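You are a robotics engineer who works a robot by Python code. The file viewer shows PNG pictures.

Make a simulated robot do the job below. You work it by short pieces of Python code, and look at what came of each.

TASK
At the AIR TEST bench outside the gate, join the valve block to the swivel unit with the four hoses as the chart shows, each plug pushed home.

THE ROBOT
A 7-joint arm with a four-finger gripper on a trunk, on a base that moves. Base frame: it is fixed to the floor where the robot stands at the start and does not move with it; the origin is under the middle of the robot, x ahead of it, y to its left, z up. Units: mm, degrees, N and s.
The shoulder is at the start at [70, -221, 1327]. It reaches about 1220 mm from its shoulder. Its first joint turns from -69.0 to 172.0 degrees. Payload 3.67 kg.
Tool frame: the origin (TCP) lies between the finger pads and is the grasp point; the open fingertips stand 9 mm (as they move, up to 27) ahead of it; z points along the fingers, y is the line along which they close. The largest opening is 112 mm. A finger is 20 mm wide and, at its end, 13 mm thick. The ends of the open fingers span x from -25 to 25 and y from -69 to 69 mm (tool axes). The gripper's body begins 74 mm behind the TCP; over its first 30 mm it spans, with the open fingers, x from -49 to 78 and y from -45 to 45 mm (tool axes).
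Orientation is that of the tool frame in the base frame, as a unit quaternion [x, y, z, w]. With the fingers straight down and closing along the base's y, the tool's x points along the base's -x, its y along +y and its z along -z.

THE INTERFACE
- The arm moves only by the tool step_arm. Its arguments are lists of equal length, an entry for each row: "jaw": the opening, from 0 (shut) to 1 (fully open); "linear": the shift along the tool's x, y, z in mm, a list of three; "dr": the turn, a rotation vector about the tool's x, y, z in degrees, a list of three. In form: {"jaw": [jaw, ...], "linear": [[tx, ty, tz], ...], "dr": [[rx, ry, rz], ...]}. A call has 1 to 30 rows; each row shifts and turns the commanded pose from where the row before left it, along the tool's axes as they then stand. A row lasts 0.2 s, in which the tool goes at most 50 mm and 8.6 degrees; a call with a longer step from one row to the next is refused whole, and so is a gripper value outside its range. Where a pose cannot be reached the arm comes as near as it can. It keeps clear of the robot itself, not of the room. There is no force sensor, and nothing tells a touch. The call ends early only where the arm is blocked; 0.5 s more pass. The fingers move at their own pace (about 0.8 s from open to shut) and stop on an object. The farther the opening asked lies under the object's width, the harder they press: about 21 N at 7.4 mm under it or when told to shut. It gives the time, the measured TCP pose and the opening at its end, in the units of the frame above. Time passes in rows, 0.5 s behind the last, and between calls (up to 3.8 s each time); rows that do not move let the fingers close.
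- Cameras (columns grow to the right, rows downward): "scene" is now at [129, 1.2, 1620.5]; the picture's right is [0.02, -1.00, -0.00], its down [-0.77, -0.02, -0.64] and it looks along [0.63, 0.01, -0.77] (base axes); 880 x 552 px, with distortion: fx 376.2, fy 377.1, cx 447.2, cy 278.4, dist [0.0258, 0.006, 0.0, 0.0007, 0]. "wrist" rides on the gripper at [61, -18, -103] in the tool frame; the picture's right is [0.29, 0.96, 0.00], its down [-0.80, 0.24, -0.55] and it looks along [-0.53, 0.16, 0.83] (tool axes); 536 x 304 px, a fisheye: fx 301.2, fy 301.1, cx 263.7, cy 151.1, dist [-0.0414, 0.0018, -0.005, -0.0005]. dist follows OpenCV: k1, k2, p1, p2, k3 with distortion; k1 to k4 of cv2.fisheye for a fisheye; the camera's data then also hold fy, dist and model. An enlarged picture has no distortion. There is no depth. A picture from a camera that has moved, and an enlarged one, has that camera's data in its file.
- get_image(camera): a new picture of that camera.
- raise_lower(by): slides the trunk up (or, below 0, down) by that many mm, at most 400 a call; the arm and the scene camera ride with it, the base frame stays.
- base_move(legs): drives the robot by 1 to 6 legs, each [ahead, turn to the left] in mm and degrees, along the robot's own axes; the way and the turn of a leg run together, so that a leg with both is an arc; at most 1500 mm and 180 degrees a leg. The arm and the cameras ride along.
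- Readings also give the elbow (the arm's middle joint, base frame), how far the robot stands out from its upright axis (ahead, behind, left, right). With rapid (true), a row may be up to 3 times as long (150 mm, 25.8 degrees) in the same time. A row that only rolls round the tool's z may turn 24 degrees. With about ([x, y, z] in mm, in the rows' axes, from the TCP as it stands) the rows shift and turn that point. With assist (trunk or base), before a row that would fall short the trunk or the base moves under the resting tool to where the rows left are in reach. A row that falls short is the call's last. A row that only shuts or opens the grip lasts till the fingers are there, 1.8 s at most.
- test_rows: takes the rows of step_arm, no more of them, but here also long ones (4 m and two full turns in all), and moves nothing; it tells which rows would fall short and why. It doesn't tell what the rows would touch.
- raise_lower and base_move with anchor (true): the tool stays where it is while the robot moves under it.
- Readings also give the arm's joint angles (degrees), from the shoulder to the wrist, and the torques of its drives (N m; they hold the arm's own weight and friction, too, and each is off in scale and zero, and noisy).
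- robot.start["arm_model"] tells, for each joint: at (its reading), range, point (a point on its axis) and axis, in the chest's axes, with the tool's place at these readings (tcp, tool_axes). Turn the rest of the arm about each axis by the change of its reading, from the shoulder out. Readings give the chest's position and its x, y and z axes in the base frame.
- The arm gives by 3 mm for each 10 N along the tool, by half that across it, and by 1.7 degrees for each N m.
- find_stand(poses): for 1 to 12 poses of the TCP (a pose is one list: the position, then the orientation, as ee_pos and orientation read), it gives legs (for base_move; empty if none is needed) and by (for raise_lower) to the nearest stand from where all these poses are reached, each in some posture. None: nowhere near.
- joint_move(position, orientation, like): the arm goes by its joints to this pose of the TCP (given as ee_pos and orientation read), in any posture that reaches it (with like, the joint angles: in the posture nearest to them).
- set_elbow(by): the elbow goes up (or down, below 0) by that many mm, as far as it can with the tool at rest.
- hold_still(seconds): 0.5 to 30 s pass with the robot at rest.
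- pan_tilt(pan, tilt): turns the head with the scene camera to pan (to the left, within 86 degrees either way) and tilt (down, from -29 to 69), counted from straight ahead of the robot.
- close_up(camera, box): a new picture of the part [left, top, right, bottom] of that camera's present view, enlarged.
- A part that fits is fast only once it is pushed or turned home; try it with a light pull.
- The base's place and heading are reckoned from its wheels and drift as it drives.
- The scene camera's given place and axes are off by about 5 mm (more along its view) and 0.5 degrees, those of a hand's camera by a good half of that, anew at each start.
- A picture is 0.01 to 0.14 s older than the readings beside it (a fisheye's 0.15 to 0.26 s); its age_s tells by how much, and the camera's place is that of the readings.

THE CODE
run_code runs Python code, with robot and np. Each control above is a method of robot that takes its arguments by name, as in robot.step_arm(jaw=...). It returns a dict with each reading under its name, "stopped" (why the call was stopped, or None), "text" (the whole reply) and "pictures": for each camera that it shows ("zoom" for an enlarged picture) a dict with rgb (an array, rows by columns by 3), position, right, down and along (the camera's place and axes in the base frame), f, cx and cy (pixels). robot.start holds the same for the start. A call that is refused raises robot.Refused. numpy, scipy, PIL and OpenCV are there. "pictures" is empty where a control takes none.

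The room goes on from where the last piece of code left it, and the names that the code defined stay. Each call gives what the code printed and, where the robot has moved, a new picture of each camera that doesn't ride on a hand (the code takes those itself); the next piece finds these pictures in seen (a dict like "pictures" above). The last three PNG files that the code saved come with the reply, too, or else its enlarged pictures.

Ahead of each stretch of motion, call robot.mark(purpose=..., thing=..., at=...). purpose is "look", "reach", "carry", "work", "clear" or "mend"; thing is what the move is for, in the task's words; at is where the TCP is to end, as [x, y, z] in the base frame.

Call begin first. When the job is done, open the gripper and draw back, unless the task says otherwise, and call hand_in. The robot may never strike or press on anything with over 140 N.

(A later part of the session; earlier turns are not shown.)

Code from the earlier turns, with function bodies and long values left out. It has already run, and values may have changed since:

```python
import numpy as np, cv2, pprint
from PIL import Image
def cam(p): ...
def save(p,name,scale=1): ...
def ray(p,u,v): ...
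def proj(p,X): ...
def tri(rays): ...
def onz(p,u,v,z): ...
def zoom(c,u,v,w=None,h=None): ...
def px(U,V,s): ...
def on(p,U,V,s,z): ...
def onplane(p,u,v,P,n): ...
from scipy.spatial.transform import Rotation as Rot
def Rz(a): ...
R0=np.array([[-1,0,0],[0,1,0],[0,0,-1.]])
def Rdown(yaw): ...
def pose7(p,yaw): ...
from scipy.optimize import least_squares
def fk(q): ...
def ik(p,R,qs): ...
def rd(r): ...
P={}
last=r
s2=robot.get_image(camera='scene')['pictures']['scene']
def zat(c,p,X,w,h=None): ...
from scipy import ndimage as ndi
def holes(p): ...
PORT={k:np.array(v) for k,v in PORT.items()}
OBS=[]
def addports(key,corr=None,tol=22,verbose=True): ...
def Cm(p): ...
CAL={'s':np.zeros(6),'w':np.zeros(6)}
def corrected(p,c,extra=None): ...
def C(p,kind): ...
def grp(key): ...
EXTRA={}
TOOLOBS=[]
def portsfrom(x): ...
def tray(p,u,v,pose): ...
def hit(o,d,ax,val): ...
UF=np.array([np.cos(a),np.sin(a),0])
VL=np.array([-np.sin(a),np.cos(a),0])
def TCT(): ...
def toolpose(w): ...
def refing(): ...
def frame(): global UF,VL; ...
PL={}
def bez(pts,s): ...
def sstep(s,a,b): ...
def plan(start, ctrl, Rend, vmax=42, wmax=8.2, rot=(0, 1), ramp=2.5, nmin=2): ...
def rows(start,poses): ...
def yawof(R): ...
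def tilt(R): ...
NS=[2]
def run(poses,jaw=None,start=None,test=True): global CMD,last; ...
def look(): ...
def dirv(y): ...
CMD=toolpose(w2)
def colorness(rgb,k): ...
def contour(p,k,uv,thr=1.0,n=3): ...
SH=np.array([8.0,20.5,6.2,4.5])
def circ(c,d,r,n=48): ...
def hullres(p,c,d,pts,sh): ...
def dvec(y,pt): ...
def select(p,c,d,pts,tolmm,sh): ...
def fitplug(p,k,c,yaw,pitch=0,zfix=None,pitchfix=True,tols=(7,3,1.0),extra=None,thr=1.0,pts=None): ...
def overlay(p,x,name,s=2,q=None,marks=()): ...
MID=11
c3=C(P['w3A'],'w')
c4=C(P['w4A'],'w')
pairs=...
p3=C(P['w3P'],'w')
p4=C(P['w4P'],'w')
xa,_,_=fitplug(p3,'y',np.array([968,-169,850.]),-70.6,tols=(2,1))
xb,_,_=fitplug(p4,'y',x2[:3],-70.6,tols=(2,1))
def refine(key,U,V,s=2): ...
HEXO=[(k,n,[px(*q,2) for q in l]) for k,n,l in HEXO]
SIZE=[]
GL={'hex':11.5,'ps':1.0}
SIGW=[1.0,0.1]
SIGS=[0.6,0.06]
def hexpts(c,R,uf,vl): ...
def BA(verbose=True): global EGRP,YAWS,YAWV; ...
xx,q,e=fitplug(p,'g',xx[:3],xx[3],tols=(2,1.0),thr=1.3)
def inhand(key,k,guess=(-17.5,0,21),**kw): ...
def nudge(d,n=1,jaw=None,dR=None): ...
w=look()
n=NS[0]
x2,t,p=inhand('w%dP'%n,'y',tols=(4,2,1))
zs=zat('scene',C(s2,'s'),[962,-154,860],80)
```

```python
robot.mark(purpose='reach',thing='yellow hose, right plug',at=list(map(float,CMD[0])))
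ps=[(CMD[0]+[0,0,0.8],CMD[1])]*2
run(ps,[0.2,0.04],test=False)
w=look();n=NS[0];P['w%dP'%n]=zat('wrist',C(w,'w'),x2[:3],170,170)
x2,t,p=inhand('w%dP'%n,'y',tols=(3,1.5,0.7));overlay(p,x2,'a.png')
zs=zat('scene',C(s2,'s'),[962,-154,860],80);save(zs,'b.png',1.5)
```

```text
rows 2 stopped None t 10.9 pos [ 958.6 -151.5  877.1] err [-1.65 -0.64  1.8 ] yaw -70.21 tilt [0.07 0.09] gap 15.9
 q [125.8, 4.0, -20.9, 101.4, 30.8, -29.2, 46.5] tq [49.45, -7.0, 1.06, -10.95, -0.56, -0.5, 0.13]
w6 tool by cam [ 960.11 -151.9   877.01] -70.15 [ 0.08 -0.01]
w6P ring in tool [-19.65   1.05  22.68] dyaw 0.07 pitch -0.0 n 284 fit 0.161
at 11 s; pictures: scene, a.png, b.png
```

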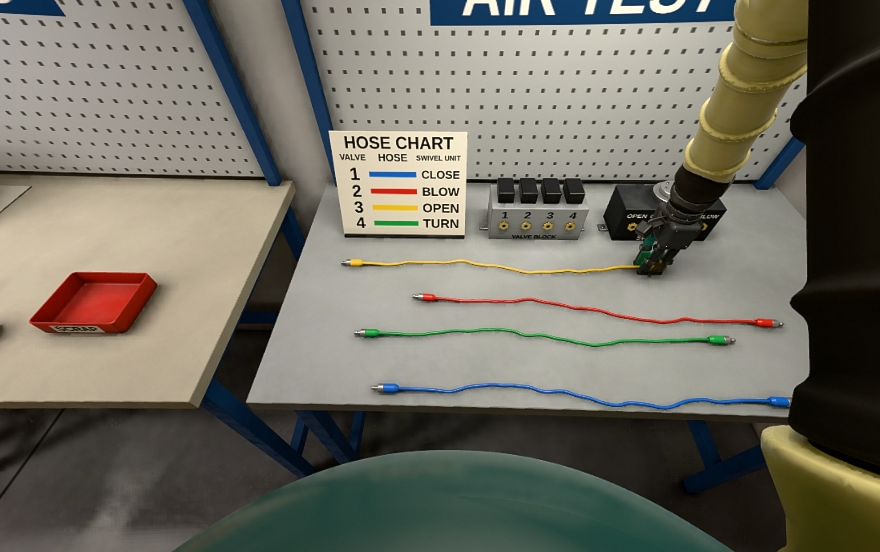

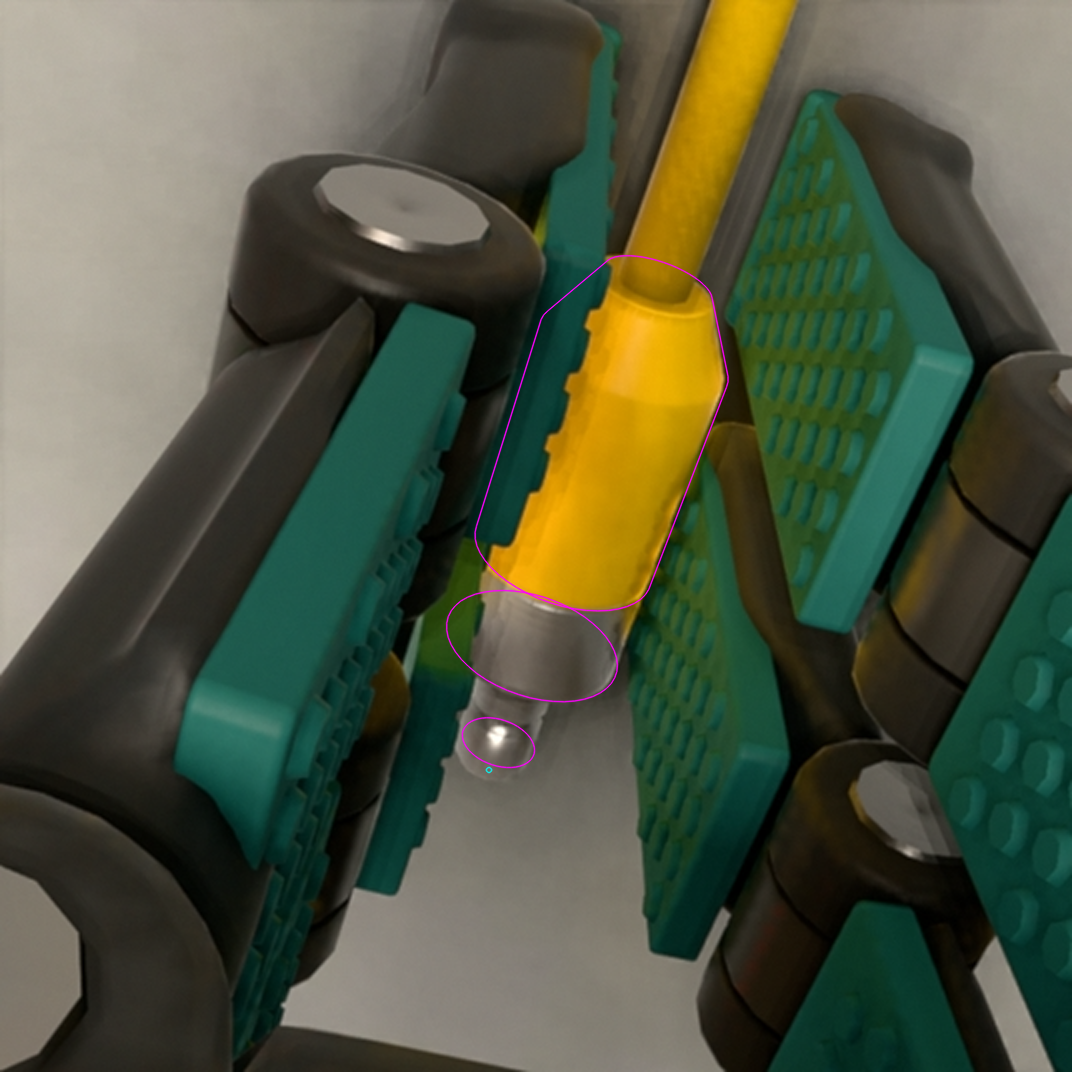

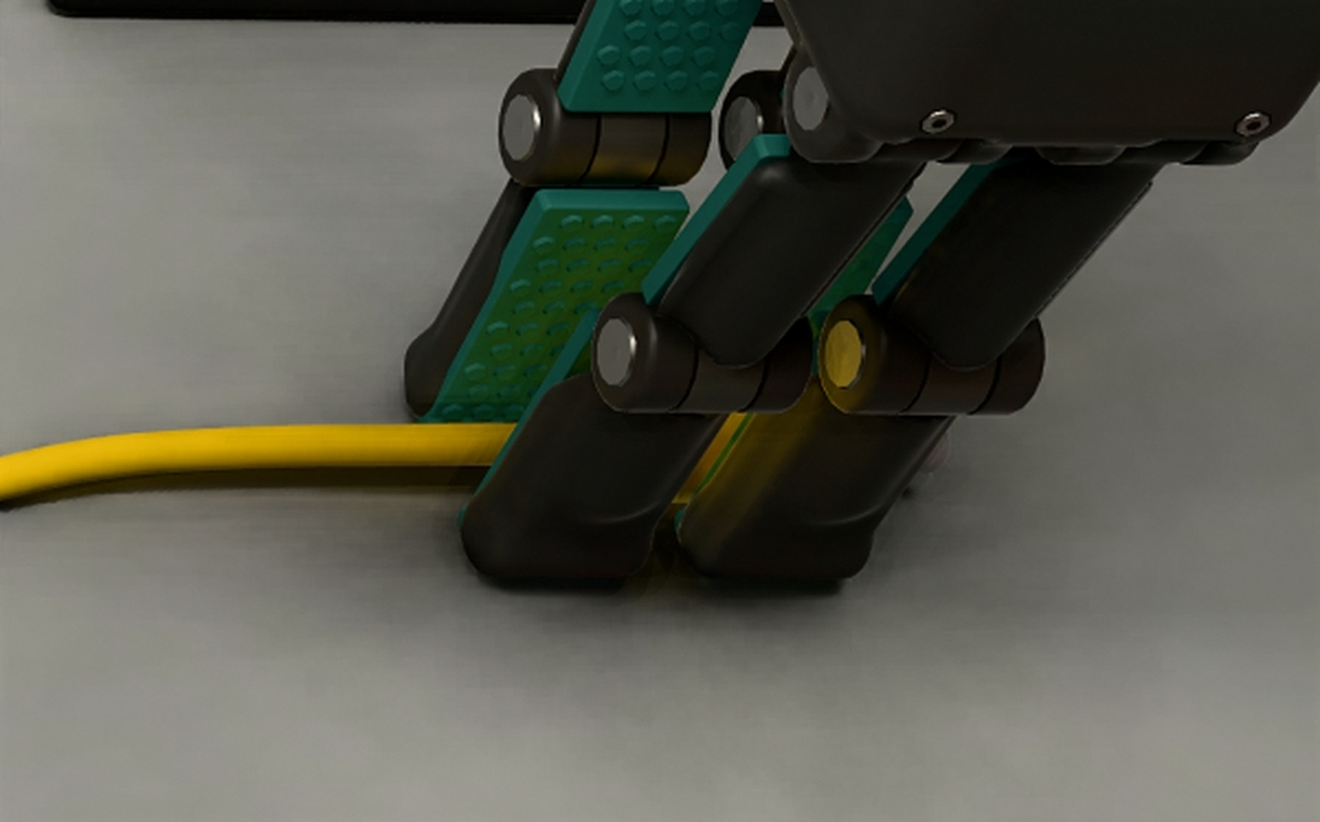

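```python
SH[2]=5.8
YB=(YAWV+YAWS)/2
TIP=np.array([-44.3,0.7,22.5])
def tcp_for(port,stand,tipt=None,R=None):
    R=Rdown(YB) if R is None else R
    return PORT[port]-UF*stand-R@(TIP if tipt is None else tipt)
st=(toolpose(P['w6'])[0]*0.5+rd(last)[0]*0.5,toolpose(P['w6'])[1])
T=tcp_for('S1',10);print(st[0],T)
robot.mark(purpose='carry',thing='yellow hose, right plug to OPEN',at=list(map(float,tcp_for('S1',-15))))
ps=plan(st,[st[0]+[0,0,45],T-UF*35,T],Rdown(YB),rot=(0.1,0.92),vmax=25)
run(ps,start=st)
w=look();n=NS[0];tp=toolpose(w);P['w%dP'%n]=zat('wrist',C(w,'w'),tp[0]+tp[1]@np.array([-28,0,22]),150,150)
x2,t,p=inhand('w%dP'%n,'y',guess=(-19,0.7,22.5),tols=(3,1.5,0.7));overlay(p,x2,'a.png',marks=[PORT['S1']])
zs=zat('scene',C(s2,'s'),PORT['S1']-UF*20,100);save(zs,'b.png',1.5);save(w,'w.png',2)
```

```text
[ 959.36 -151.7   877.06] [ 982.04 -118.77  919.01]
test: every row is in reach
rows 14 stopped None t 14.1 pos [ 980.5 -117.   919. ] err [-1.54  1.77 -0.01] yaw 19.23 tilt [-0.11 -0.02] gap 16.0
 q [131.5, 14.5, -8.0, 98.9, -6.4, -31.1, -10.5] tq [50.21, -13.17, 3.29, -12.94, -0.34, -0.47, 0.46]
w7 tool by cam [ 980.57 -117.95  917.39] 19.28 [-0.12 -0.08]
w7P ring in tool [-21.87   2.09  29.76] dyaw 0.77 pitch 0.0 n 252 fit 0.112
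at 14 s; pictures: scene, a.png, b.png, w.png
```

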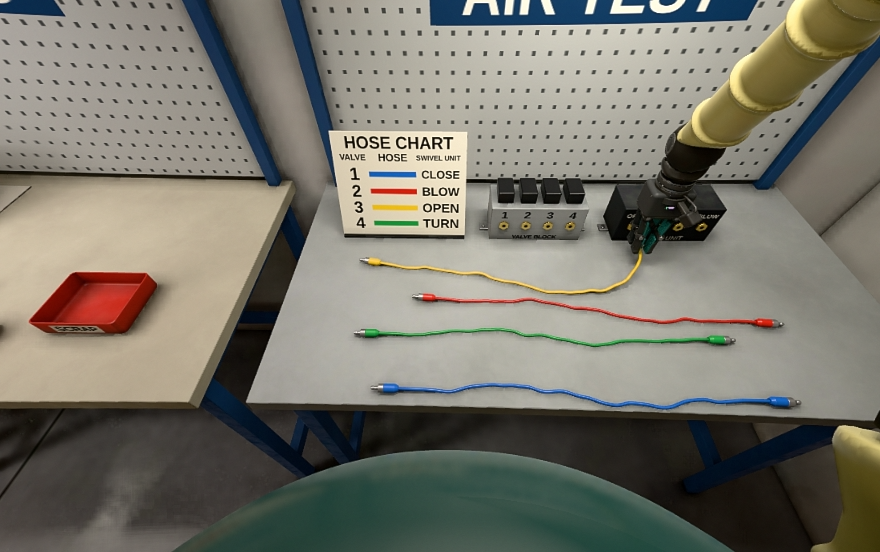

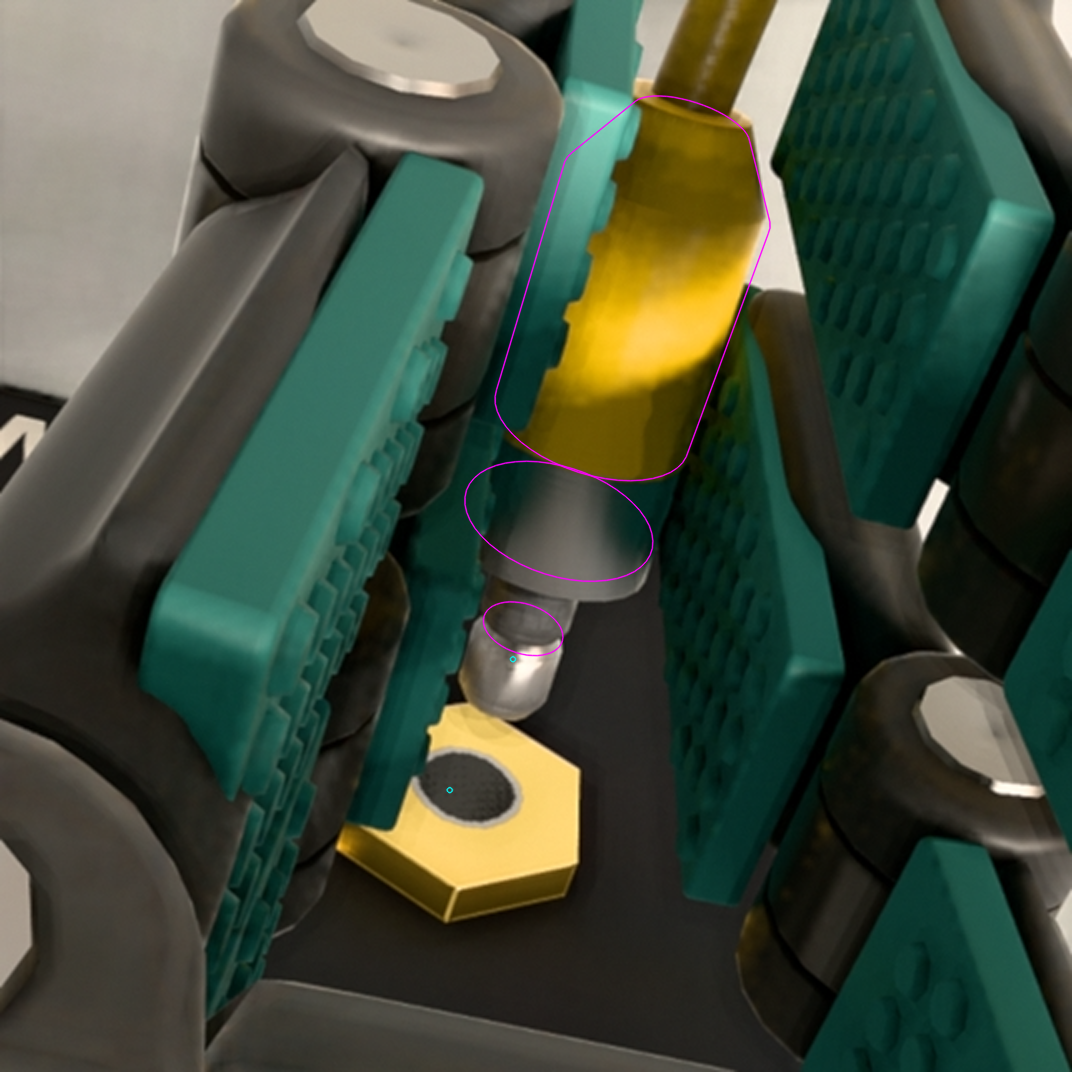

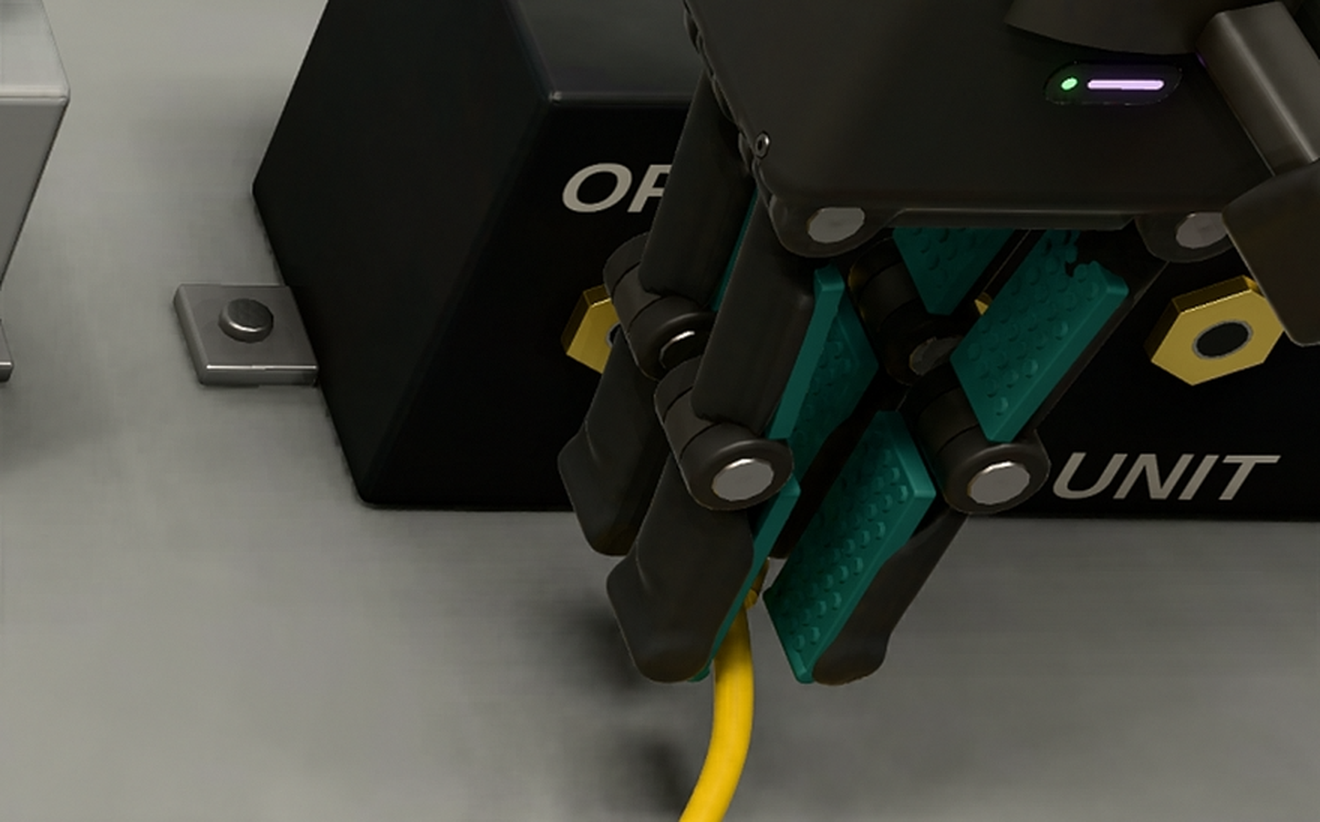

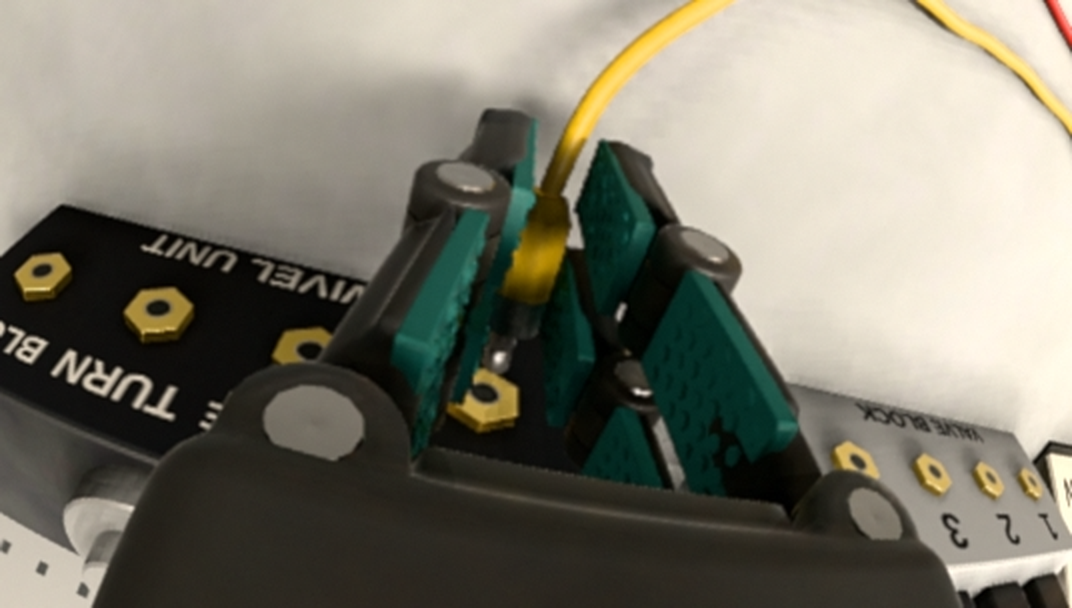

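```python
cw=C(P['w7'],'w')
P['w7Q']=zat('wrist',cw,tp[0]+tp[1]@np.array([-32,0,20]),100,100)
P['w7T']=zat('wrist',cw,tp[0]+tp[1]@np.array([3,0,24]),100,100)
P['w7A']=zat('wrist',cw,(PORT['S3']+PORT['S4'])/2,110,110);addports('w7A',lambda p:C(p,'w'))
P['w7B']=zat('wrist',cw,(PORT['V3']*0.7+0.3*PORT['V2']),125,125);addports('w7B',lambda p:C(p,'w'))
def enh(p,name,s=2,g=0.6):
    im=(255*(p['rgb']/255.)**g).astype(np.uint8);Image.fromarray(im).resize((int(im.shape[1]*s),int(im.shape[0]*s)),Image.LANCZOS).save(name)
enh(P['w7Q'],'a.png');enh(P['w7T'],'b.png');save(P['w7B'],'c.png',2)
```

```text
w7A S4 158.0 243.4 972 2.18
w7A S3 427.8 302.7 817 2.09
w7B V3 148.7 197.9 137 0.84
w7B V2 242.2 218.3 118 0.95
w7B V1 328.5 237.1 105 1.09
at 14 s; pictures: a.png, b.png, c.png
```

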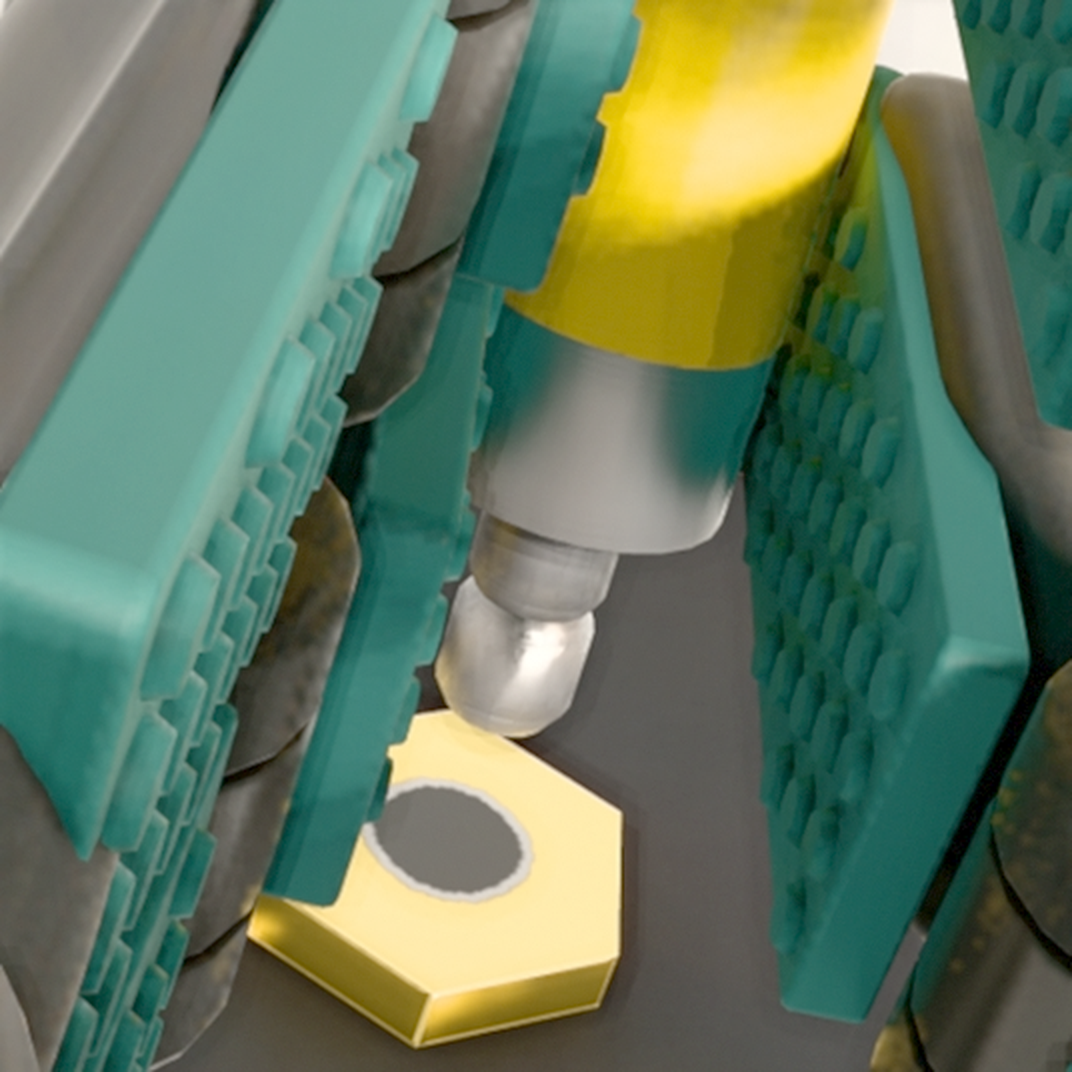

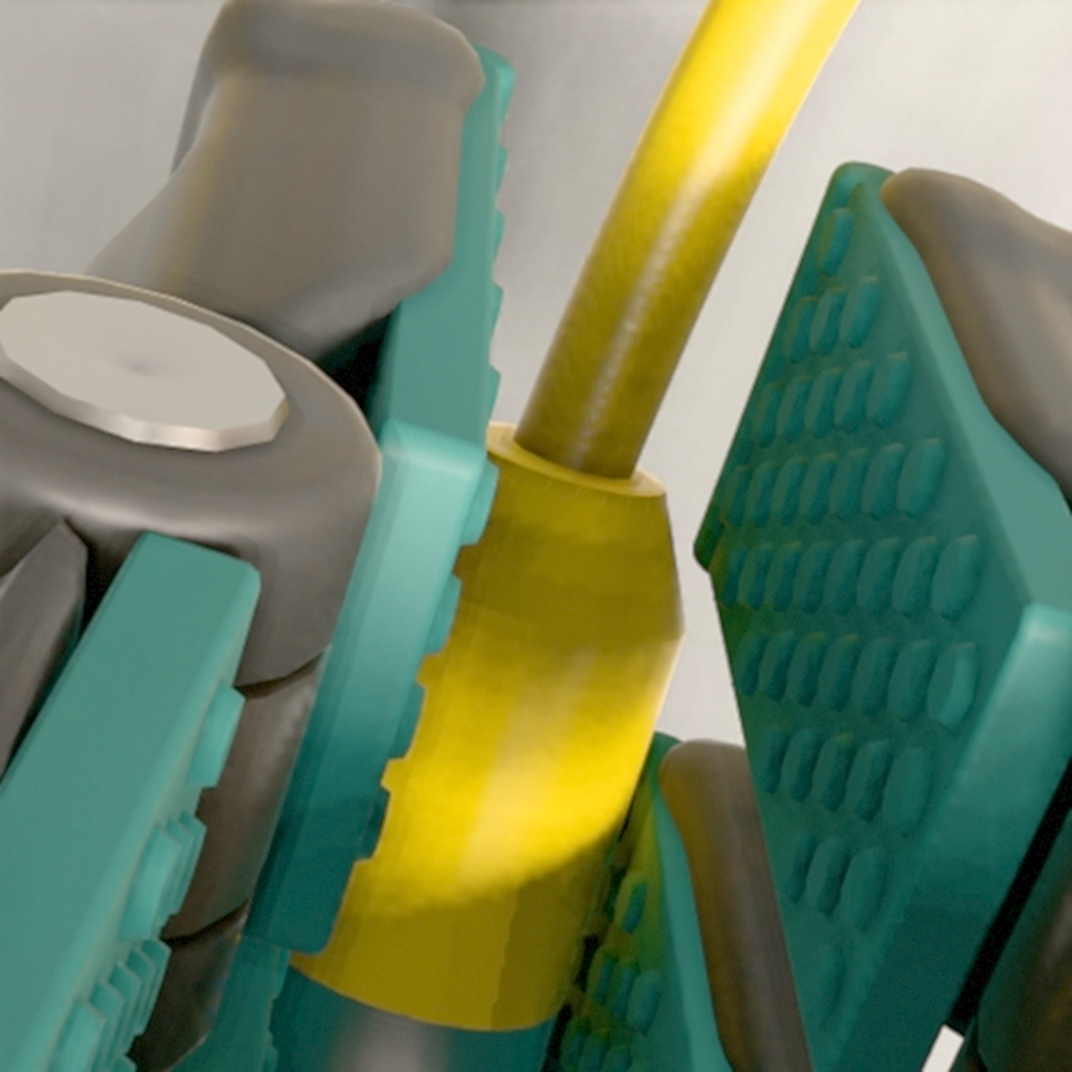

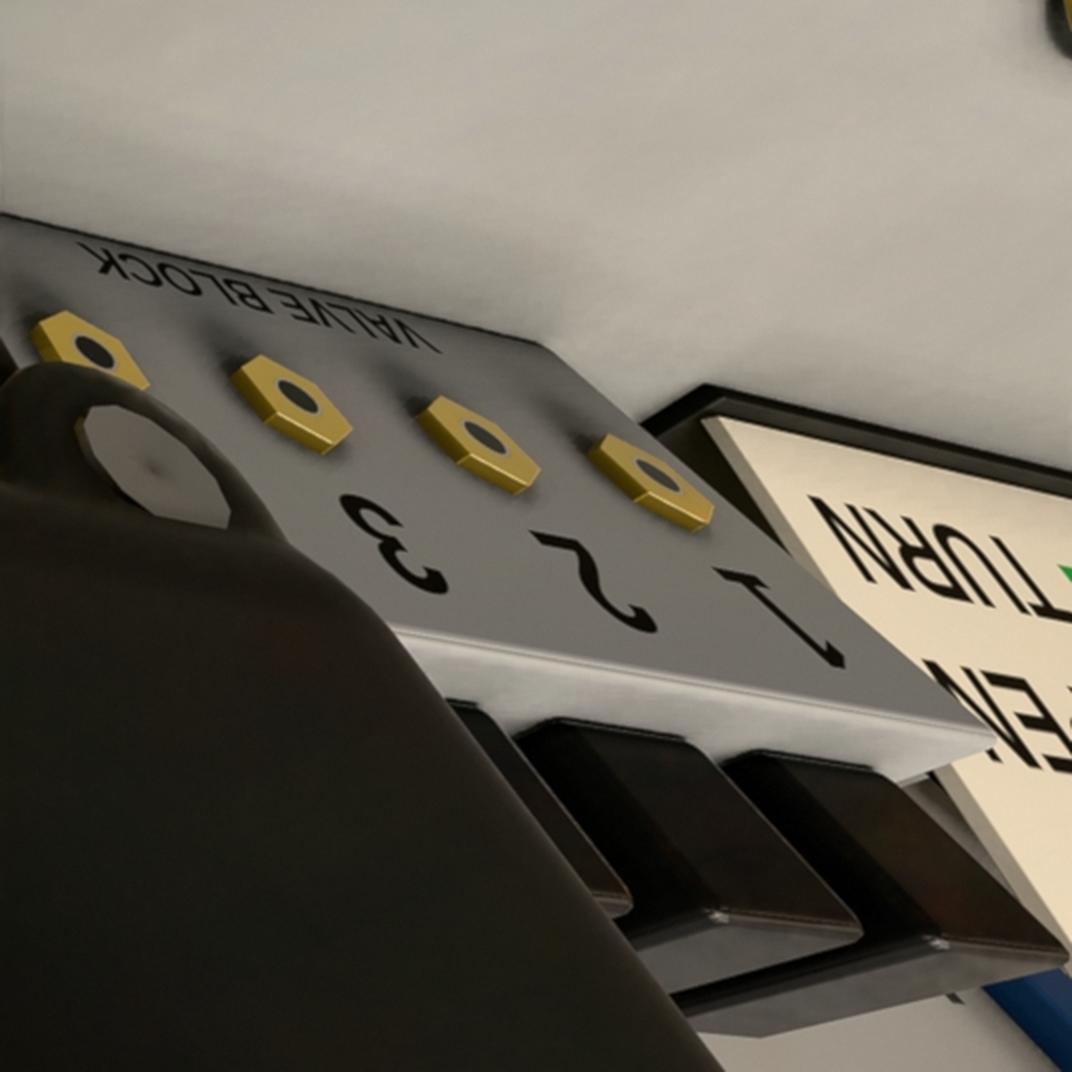

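```python
# shape: r body, s cone start, s cone end, r cone end, s collar end, r collar, r nipple, s nipple shoulder, s tip, r tip
SP=np.array([8.0,-20.5,-26.3,4.7,10.0,8.0,4.0,23.0,25.2,2.5])
def basis(p,c,d):
    v=p['position']-c;n=v-(v@d)*d;n/=np.linalg.norm(n);return n,np.cross(d,n)
def edges(p,c,d,sp,held):
    # returns list of (name, 3D points, 3D tangent)
    out=[]
    def arc(nm,s,r,a0,a1,k):
        cc=c+d*s;n,b=basis(p,cc,d);t=np.radians(np.linspace(a0,a1,k))
        out.append((nm,cc+r*(np.outer(np.cos(t),n)+np.outer(np.sin(t),b)),np.outer(-np.sin(t),n)+np.outer(np.cos(t),b)))
    def side(nm,s0,r0,s1,r1,sg,k):
        n,b=basis(p,c,d);v=p['position']-c;h=v@n;t=np.linspace(0,1,k);m=(r1-r0)/(s1-s0)
        ca=(r0+m*(v@d-s0))/h;e=ca*n+sg*np.sqrt(1-ca*ca)*b
        A=c+d*s0+r0*e;B=c+d*s1+r1*e;t=np.linspace(0.12,0.88,k);out.append((nm,A+np.outer(t,B-A),np.tile(B-A,(k,1))))
    # sign: + is the side away from the near finger
    n,b=basis(p,c,d);sg=1 if b@np.cross([0,0,1.],d)>0 else -1
    lo=-25 if held else -75
    arc('ring',0,sp[0],sg*lo,sg*70,14);arc('collar',sp[4],sp[5],sg*lo,sg*75,14);arc('tail',sp[2],sp[3],sg*(lo-10),sg*75,10)
    arc('tip',sp[8],sp[9],-55,55,8)
    side('cylL',sp[1],sp[0],-9 if held else 0,sp[0],sg,10);side('coneL',sp[2],sp[3],sp[1],sp[0],sg,7)
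    side('nipL',sp[7]-4,sp[6],sp[7],sp[6],sg,6);side('chL',sp[7],sp[6],sp[8],sp[9],sg,3);side('chR',sp[7],sp[6],sp[8],sp[9],-sg,3)
    side('nipR',sp[7]-(2 if held else 4),sp[6],sp[7],sp[6],-sg,4)
    if not held: side('cylR',sp[1],sp[0],0,sp[0],-sg,10);side('coneR',sp[2],sp[3],sp[1],sp[0],-sg,7)
    return np.concatenate([o[1] for o in out]),np.concatenate([o[2] for o in out]),sum([[o[0]]*len(o[1]) for o in out],[])
def search(p,X,T,rng):
    if '_g' not in p: p['_g']=cv2.GaussianBlur((p['rgb']/255.).astype(np.float32)**0.6,(0,0),0.9)
    uv=proj(p,X);t=proj(p,X+0.01*T/np.linalg.norm(T,axis=1)[:,None])-uv;t/=np.linalg.norm(t,axis=1)[:,None];n=np.stack([t[:,1],-t[:,0]],1)
    s=np.arange(-rng-1,rng+1.01,0.25);pr=0
    for o in (-1.5,0,1.5):
        q=uv[:,None]+n[:,None]*s[None,:,None]+o*t[:,None];pr=pr+np.stack([ndi.map_coordinates(p['_g'][...,k],[q[...,1],q[...,0]],order=3,mode='nearest') for k in range(3)],-1)/3
    g=np.linalg.norm(pr[:,8:]-pr[:,:-8],axis=2);s=s[4:-4];i=(g*np.exp(-0.5*(s/rng/0.9)**2)).argmax(1);gm=g[np.arange(len(i)),i]
    H,W=p['_g'].shape[:2];ok=(gm>0.02)&(i>0)&(i<len(s)-1)&(uv[:,0]>3)&(uv[:,1]>3)&(uv[:,0]<W-4)&(uv[:,1]<H-4)
    return uv+n*s[i][:,None],n,ok
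def rob(r): return np.sign(r)*np.sqrt(2*np.log1p(r*r/2))
def draw(p,x,name,sp,held,s=2,marks=(),found=None):
    im=cv2.resize((255*(p['rgb']/255.)**0.7).astype(np.uint8),None,fx=s,fy=s,interpolation=cv2.INTER_CUBIC).copy()
    def T(uv): return tuple(map(int,np.round(((np.array(uv)+.5)*s-.5)*8)))
    if x is not None:
        for uv in proj(p,edges(p,x[:3],dvec(x[3],x[4]),sp,held)[0]): cv2.circle(im,T(uv),14,(255,0,255),-1,cv2.LINE_AA,3)
        marks=list(marks)+[x[:3]+dvec(x[3],x[4])*sp[8]]
    for m in marks: cv2.circle(im,T(proj(p,m)[0]),28,(0,255,255),1,cv2.LINE_AA,3)
    Image.fromarray(im).save(name)
ims=[C(P[k],'w') for k in ['w3P','w4P','w5P']]
xs=[fitplug(p,'y',c,-70.4,tols=(3,1.5))[0] for p,c in zip(ims,[xa[:3],xb[:3],xb[:3]])]
z=np.r_[SP[1:],np.concatenate([x[:4] for x in xs])]
for rng in (5,4,3,2.5):
    sp=np.r_[8,z[:9]];F=[search(p,*edges(p,z[9+4*i:12+4*i],dvec(z[12+4*i],0),sp,False)[:2],rng) for i,p in enumerate(ims)]
    def f(z):
        sp=np.r_[8,z[:9]];res=[]
        for i,p in enumerate(ims):
            q,n,ok=F[i];res+=list(rob(((proj(p,edges(p,z[9+4*i:12+4*i],dvec(z[12+4*i],0),sp,False)[0])-q)*n).sum(1)[ok]/0.5))
        return np.r_[res,(z[:9]-SP[1:])/0.5]
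    z=least_squares(f,z,diff_step=1e-6).x
print(np.r_[8,z[:9]],z[9:].reshape(3,4),xs)
draw(ims[0],np.r_[z[9:13],0],'a.png',np.r_[8,z[:9]],False);draw(ims[2],np.r_[z[17:21],0],'b.png',np.r_[8,z[:9]],False)
```

```text
code30:14: RuntimeWarning: invalid value encountered in sqrt
  ca=(r0+m*(v@d-s0))/h;e=ca*n+sg*np.sqrt(1-ca*ca)*b
[  8.   -19.76 -26.14   4.91  10.16   7.98   3.43  22.82  24.29   2.47] [[ 966.09 -168.29  852.64  -70.76]
 [ 965.53 -169.54  856.5   -70.34]
 [ 965.28 -169.55  855.31  -70.97]] [array([ 966.8 , -169.25,  850.03,  -70.7 ,   -0.  ]), array([ 965.52, -169.69,  856.25,  -70.08,   -0.  ]), array([ 965.28, -169.64,  855.15,  -70.49,   -0.  ])]
at 14 s; pictures: a.png, b.png
```

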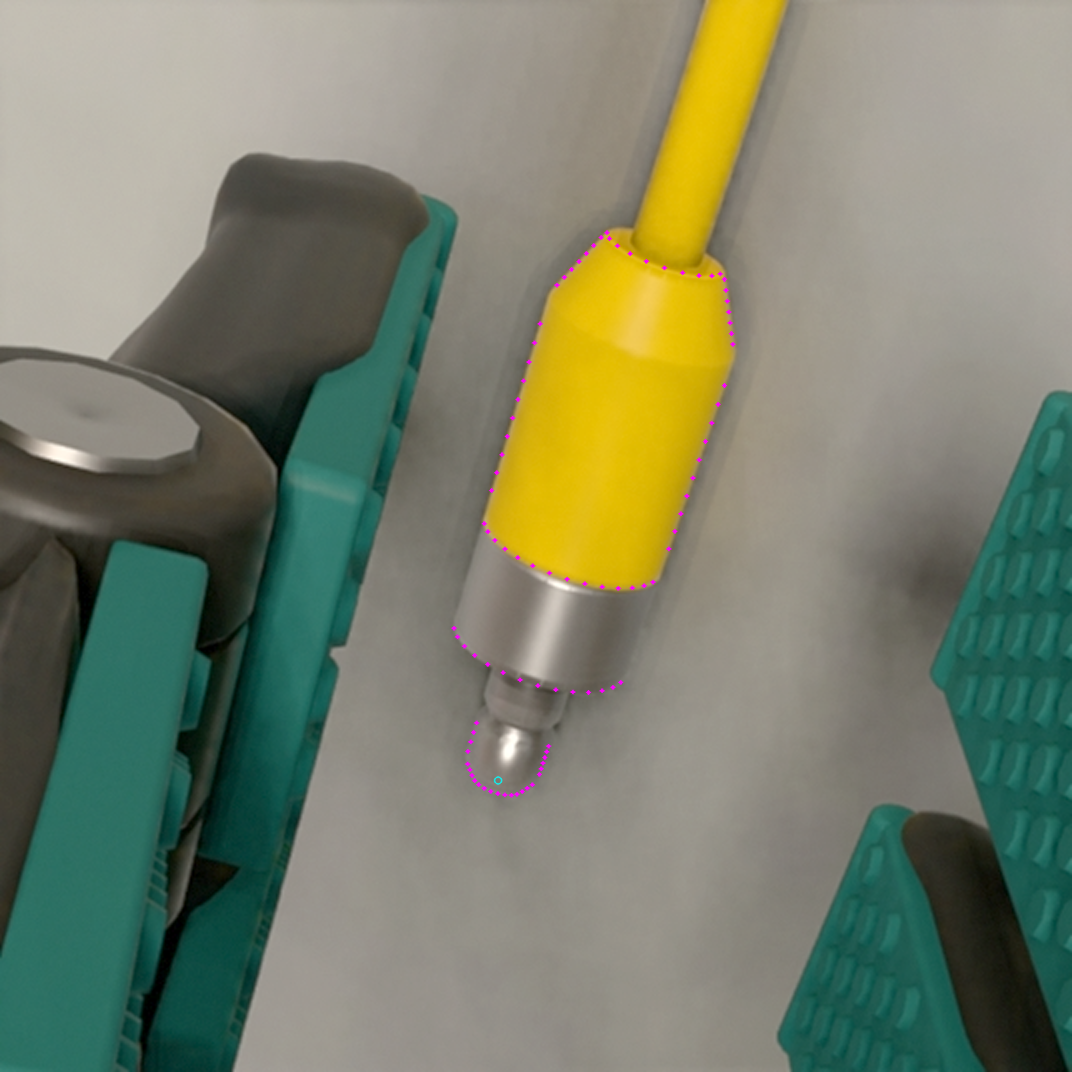

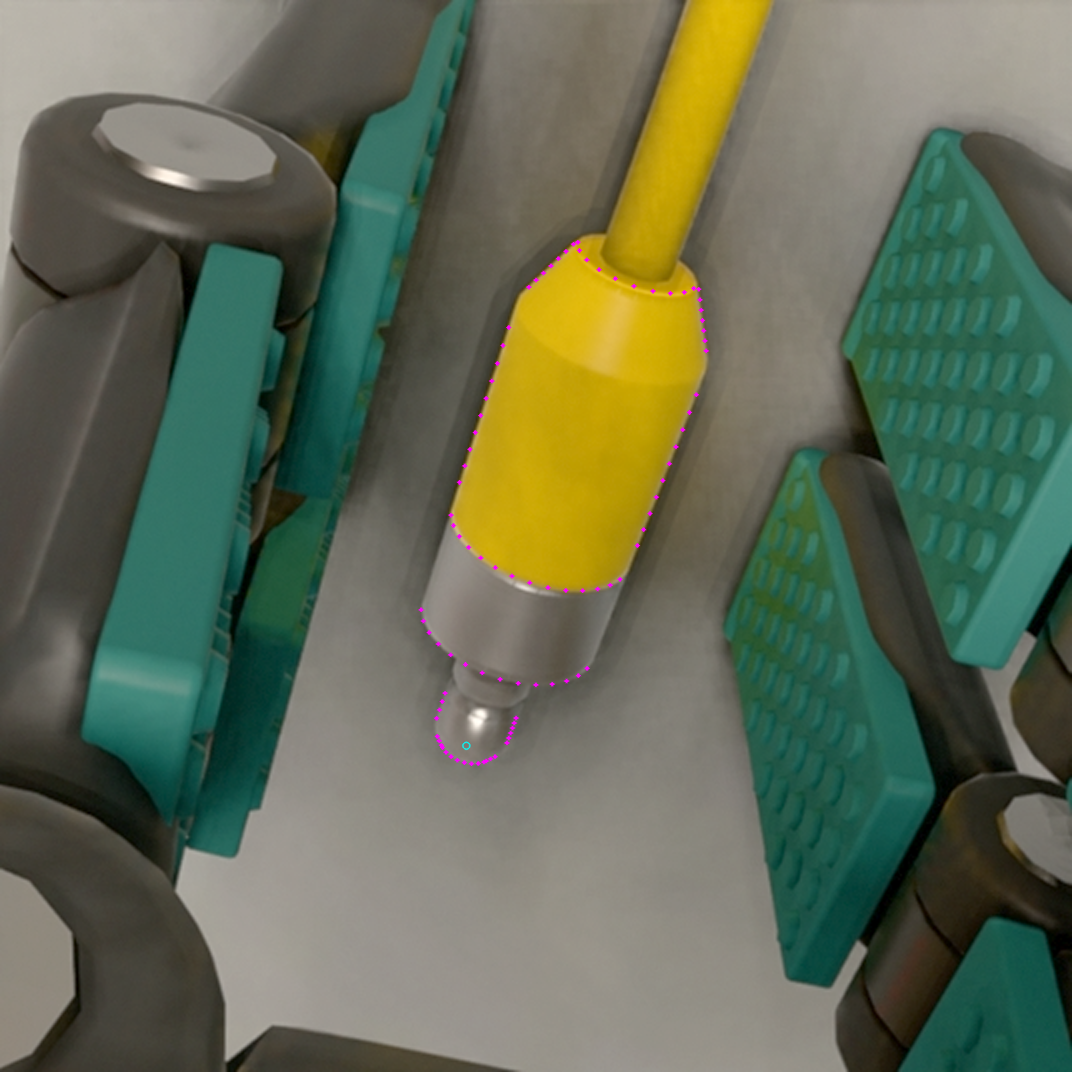

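```python
SP=np.array([8.0,-19.9,-26.1,4.9,10.1,7.98,3.55,22.6,24.3,2.45])
def toolcam(key):
    # camera in an upright frame riding with the tool: X ahead (=-x tool), Y left, Z up; origin TCP
    p=C(P[key],'w');tp=toolpose(P[key]);A=tp[1]@R0.T;q=dict(p);q['position']=A.T@(p['position']-tp[0])
    for k in('right','down','along'): q[k]=A.T@p[k]
    if '_g' not in P[key]: P[key]['_g']=cv2.GaussianBlur((p['rgb']/255.).astype(np.float32)**0.6,(0,0),0.9)
    q['_g']=P[key]['_g'];return q
def fitedges(ps,x0,held,prior,rngs=(9,6,4,2.5,2)):
    x=np.array(x0,float)
    for rng in rngs:
        F=[search(p,*edges(p,x[:3],dvec(x[3],x[4]),SP,held)[:2],rng*p['f']/1300) for p in ps]
        def f(x,det=False):
            res=[]
            for p,(q,n,ok) in zip(ps,F): res+=list((((proj(p,edges(p,x[:3],dvec(x[3],x[4]),SP,held)[0])-q)*n).sum(1)[ok]/(max(0.6,rng*0.2)*p['f']/1300)))
            res=np.array(res)
            if det: return res
            return np.r_[rob(res),prior(x)]
        r=least_squares(f,x,x_scale=[.1,.1,.1,.3,.3]);x=r.x
    res=f(x,True);return x,int((np.abs(res)<1.2).sum()),len(res),np.sqrt(np.diag(np.linalg.inv(r.jac.T@r.jac)))
addports('w7Q',lambda p:C(p,'w'))
if not any(o[0]=='w7Q' for o in OBS): OBS.append(('w7Q','S1',*px(448.5,839,2)))
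r=BA()
for k in ['w5P','w6P']:
    print(k,fitedges([toolcam(k)],[17.5 if k=='w5P' else 19,-1.3 if k=='w5P' else 0.5,-22,0,0],k=='w6P',lambda x:[x[4]/0.3]))
for pt in (5,10,15,20):
    x,ni,nt,sd=fitedges([toolcam('w7Q'),toolcam('w7T')],[19,0.3,-22,0,pt],True,lambda x:[x[3]/1.0,(x[1]-0.3)/0.5]);print(pt,x,ni,nt,sd)
    if pt==15: draw(toolcam('w7Q'),x,'a.png',SP,True);draw(toolcam('w7T'),x,'b.png',SP,True)
```

```text
cost 95.6 n 191 blocks [ 958.73  110.97  896.33   19.46   52.34 1059.16 -173.72  896.33   19.43   52.33] 
 sd [0.89 0.83 0.96 0.16 0.15 0.8  0.62 0.96 0.15 0.15]
cal s [-1.33 -0.01  5.15 -0.25 -0.44  0.07] [1.96 1.92 2.28 0.11 0.11 0.12]
cal w [-2.26  0.59 -3.94  0.08  0.09 -0.1 ] [0.35 0.34 0.62 0.09 0.09 0.12]
hex,plug scale [11.5385, 0.9959] [0.0579, 0.0039]
  s0 [-1.13 -2.12  0.29 -0.   -0.    0.36]
  s1 [-0.18  0.28  0.17 -0.01 -0.01  0.  ]
  s2 [ 0.21 -0.21 -0.31  0.02  0.02 -0.  ]
  w0 [ 1.36  1.34  0.53  0.03 -0.05  0.32]
  w1 [ 0.78  1.42 -1.02 -0.03  0.03  0.13]
  w2 [-0.48 -0.2  -0.22 -0.04  0.02  0.04]
  w3 [-0.8  -1.06  1.65 -0.05 -0.03  0.07]
  w4 [ 0.51  0.39 -1.68  0.03  0.04 -0.17]
  w5 [-0.19  0.52 -0.23  0.01  0.01  0.01]
  w7 [ 0.1  -1.25  1.08  0.03 -0.01 -0.05]
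max res 3.3104189260132464 plug z 853.6858026587967
w5P (array([ 16.77,  -1.25, -21.05,  -0.38,   0.03]), 84, 93, array([0.07, 0.02, 0.11, 0.04, 0.1 ]))
w6P (array([ 18.15,   0.19, -20.85,   0.09,   0.09]), 70, 75, array([0.12, 0.04, 0.18, 0.06, 0.14]))
5 [ 18.39   0.35 -22.     0.11  10.53] 92 102 [0.08 0.03 0.12 0.05 0.14]
10 [ 18.38   0.35 -21.99   0.12  10.52] 92 102 [0.08 0.03 0.12 0.05 0.14]
15 [ 18.38   0.34 -21.98   0.1   10.52] 94 102 [0.08 0.03 0.12 0.06 0.14]
20 [ 18.38   0.35 -21.98   0.12  10.51] 94 102 [0.08 0.03 0.12 0.06 0.14]
at 14 s; pictures: a.png, b.png
```

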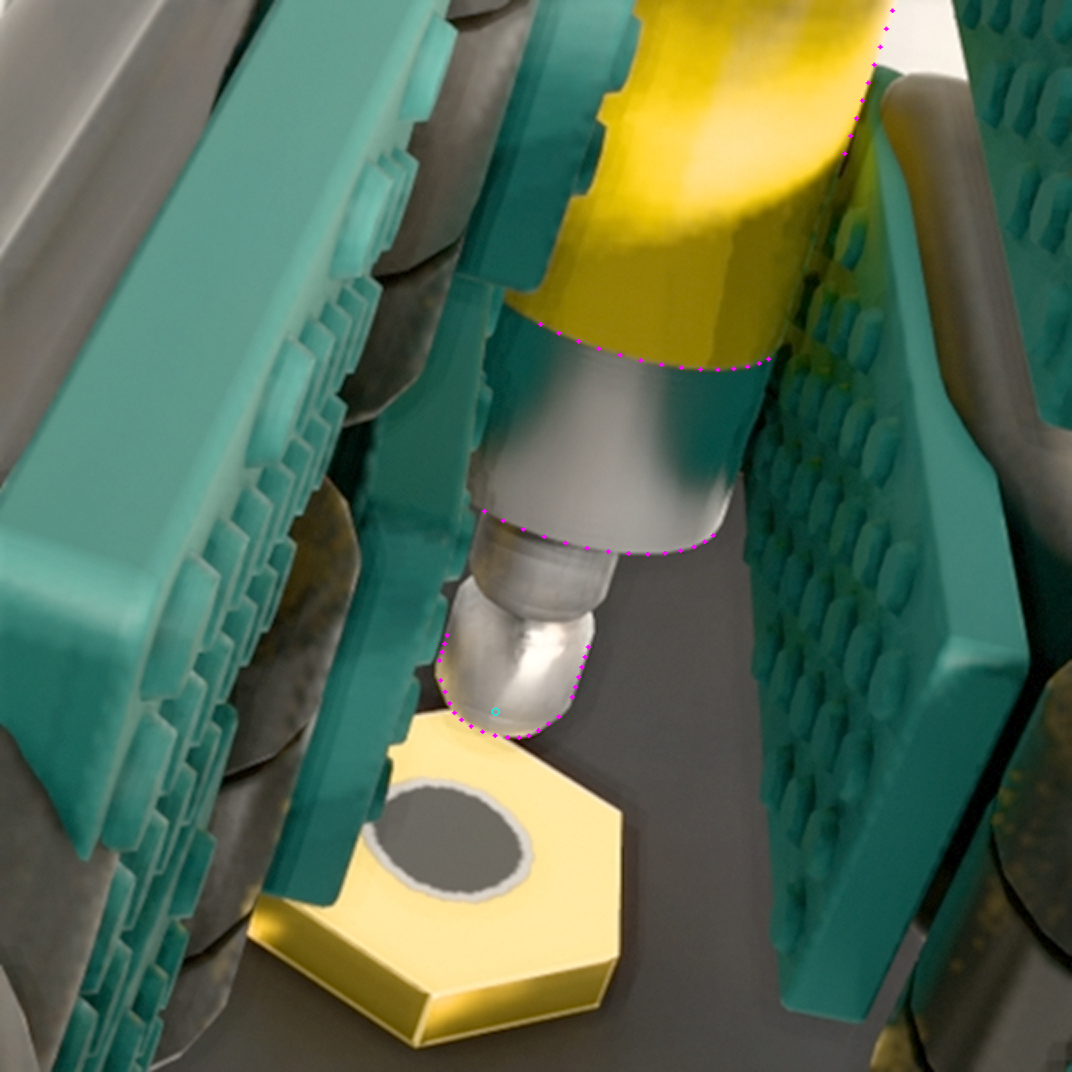

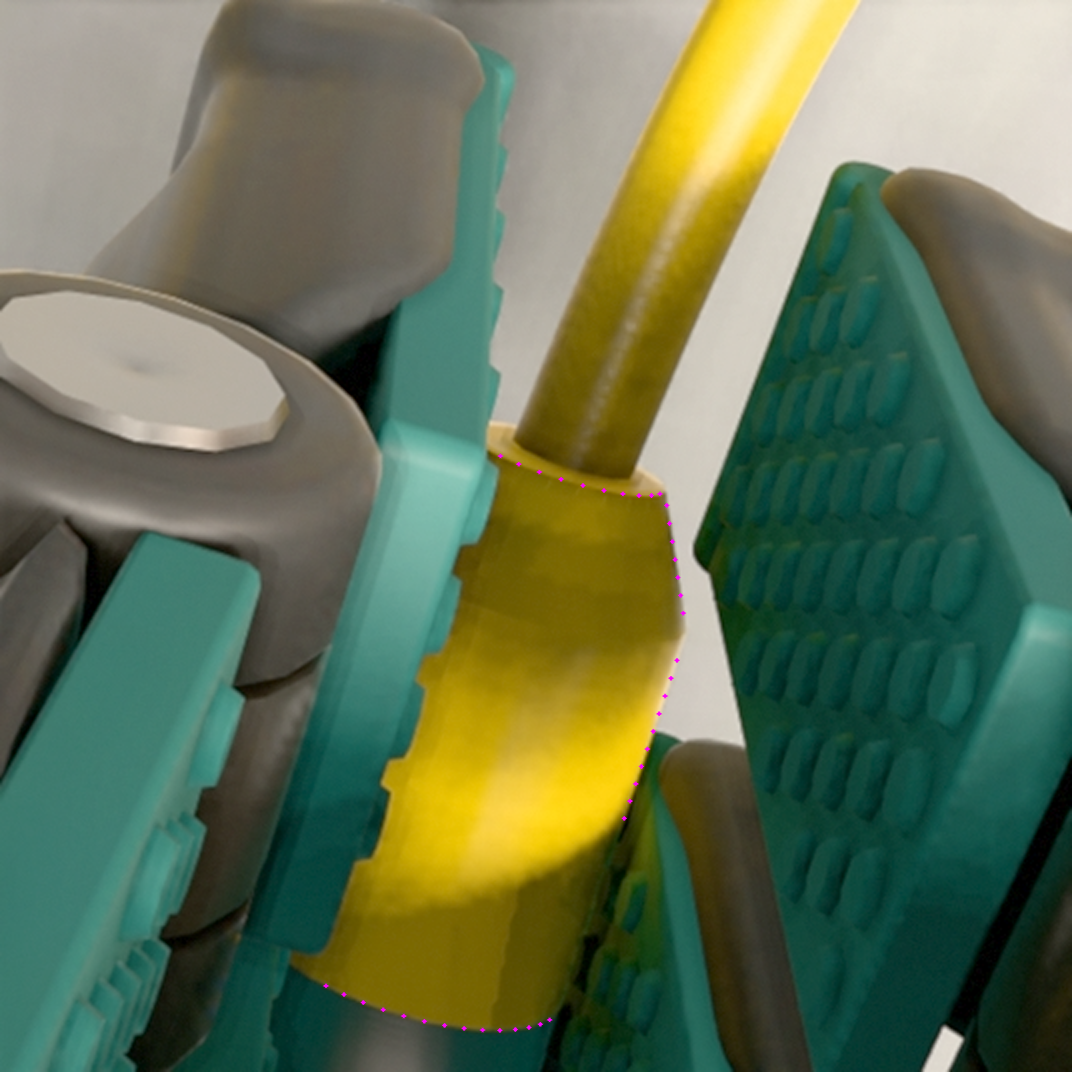

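```python
def truetool(g): return toolpose(corrected(P[g],np.zeros(6),EGRP[g]))
def Rpitch(yaw,th): return Rz(yaw)@Rot.from_euler('y',th,degrees=True).as_matrix()@R0   # th>0: nose down
def rel(g,x,port):
    tp=truetool(g);A=tp[1]@R0.T;d=dvec(x[3],x[4]);tip=tp[0]+A@(x[:3]+d*SP[8]);ring=tp[0]+A@x[:3];dw=A@d
    B=np.stack([UF,VL,[0,0,1]]);print(g,'tip-port (u,v,z)',B@(tip-PORT[port]),'ring',B@(ring-PORT[port]),'plug yaw,pitch',round(np.degrees(np.arctan2(dw@VL,dw@UF)),1),round(np.degrees(np.arcsin(dw[2])),1));return tp
YB=(YAWV+YAWS)/2
xh=x.copy();st=rel('w7',xh,'S1')
def tip_t(x): return R0.T@(x[:3]+dvec(x[3],x[4])*SP[8])
Rg=Rpitch(YB-xh[3],9);T=PORT['S1']-3*UF-Rg@tip_t(xh);print(st[0],T)
run(plan(st,[T],Rg,vmax=8,wmax=5,ramp=1.5),start=st)
def portlook(port,x,others):
    w=look();n=NS[0];g='w%d'%n;tp=toolpose(w);cw=C(w,'w')
    P[g+'Q']=zat('wrist',cw,tp[0]+tp[1]@np.array([-32,0,20]),100,100)
    P[g+'T']=zat('wrist',cw,tp[0]+tp[1]@np.array([3,0,24]),100,100)
    for i,o in enumerate(others):
        u,v=proj(cw,PORT[o])[0]
        if 8<u<528 and 8<v<296:
            P[g+'A%d'%i]=zoom('wrist',u,v,70,70);addports(g+'A%d'%i,lambda p:C(p,'w'),tol=8)
    return g
g=portlook('S1',xh,['S4','S3','S2','V4','V3','V2','V1'])
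x,ni,nt,sd=fitedges([toolcam(g+'Q'),toolcam(g+'T')],xh,True,lambda x:[x[3]/1.0,(x[1]-0.3)/0.5]);print(x,ni,nt)
draw(toolcam(g+'Q'),x,'a.png',SP,True);save(P[g],'w.png',2)
```

```text
w7 tip-port (u,v,z) [-13.54  -0.68   4.68] ring [-37.42  -0.63   0.21] plug yaw,pitch -0.1 10.6
[ 980.71 -119.2   918.5 ] [ 993.54 -113.98  920.28]
test: every row is in reach
rows 4 stopped None t 15.4 pos [ 993.5 -112.8  921. ] err [-0.04  1.18  0.72] yaw 19.03 tilt [0.29 8.66] gap 16.0
 q [127.9, 12.9, -7.7, 91.3, -6.0, -43.9, -9.9] tq [52.96, -10.84, 3.39, -14.36, -0.55, -0.62, 0.49]
w8 tool by cam [ 993.17 -115.57  920.71] 19.08 [0.44 8.67]
w8A0 S4 168.6 266.9 1627 2.14
w8A1 S3 287.9 258.1 2731 1.74
w8A2 S2 279.9 244.6 4603 1.41
w8A3 V4 236.8 234.1 1133 1.59
w8A4 V3 222.1 230.3 535 1.77
w8A4 V2 419.8 275.5 470 1.79
w8A5 V3 79.3 196.3 325 1.76
w8A5 V2 234.9 231.9 284 1.8
w8A5 V1 378.4 264.8 248 1.79
w8A6 V3 77.6 187.7 319 1.77
w8A6 V2 231.8 223.0 280 1.81
w8A6 V1 374.1 255.6 245 1.81
[ 18.    -0.09 -21.75   0.05  10.39] 90 100
at 15 s; pictures: scene, a.png, w.png
```

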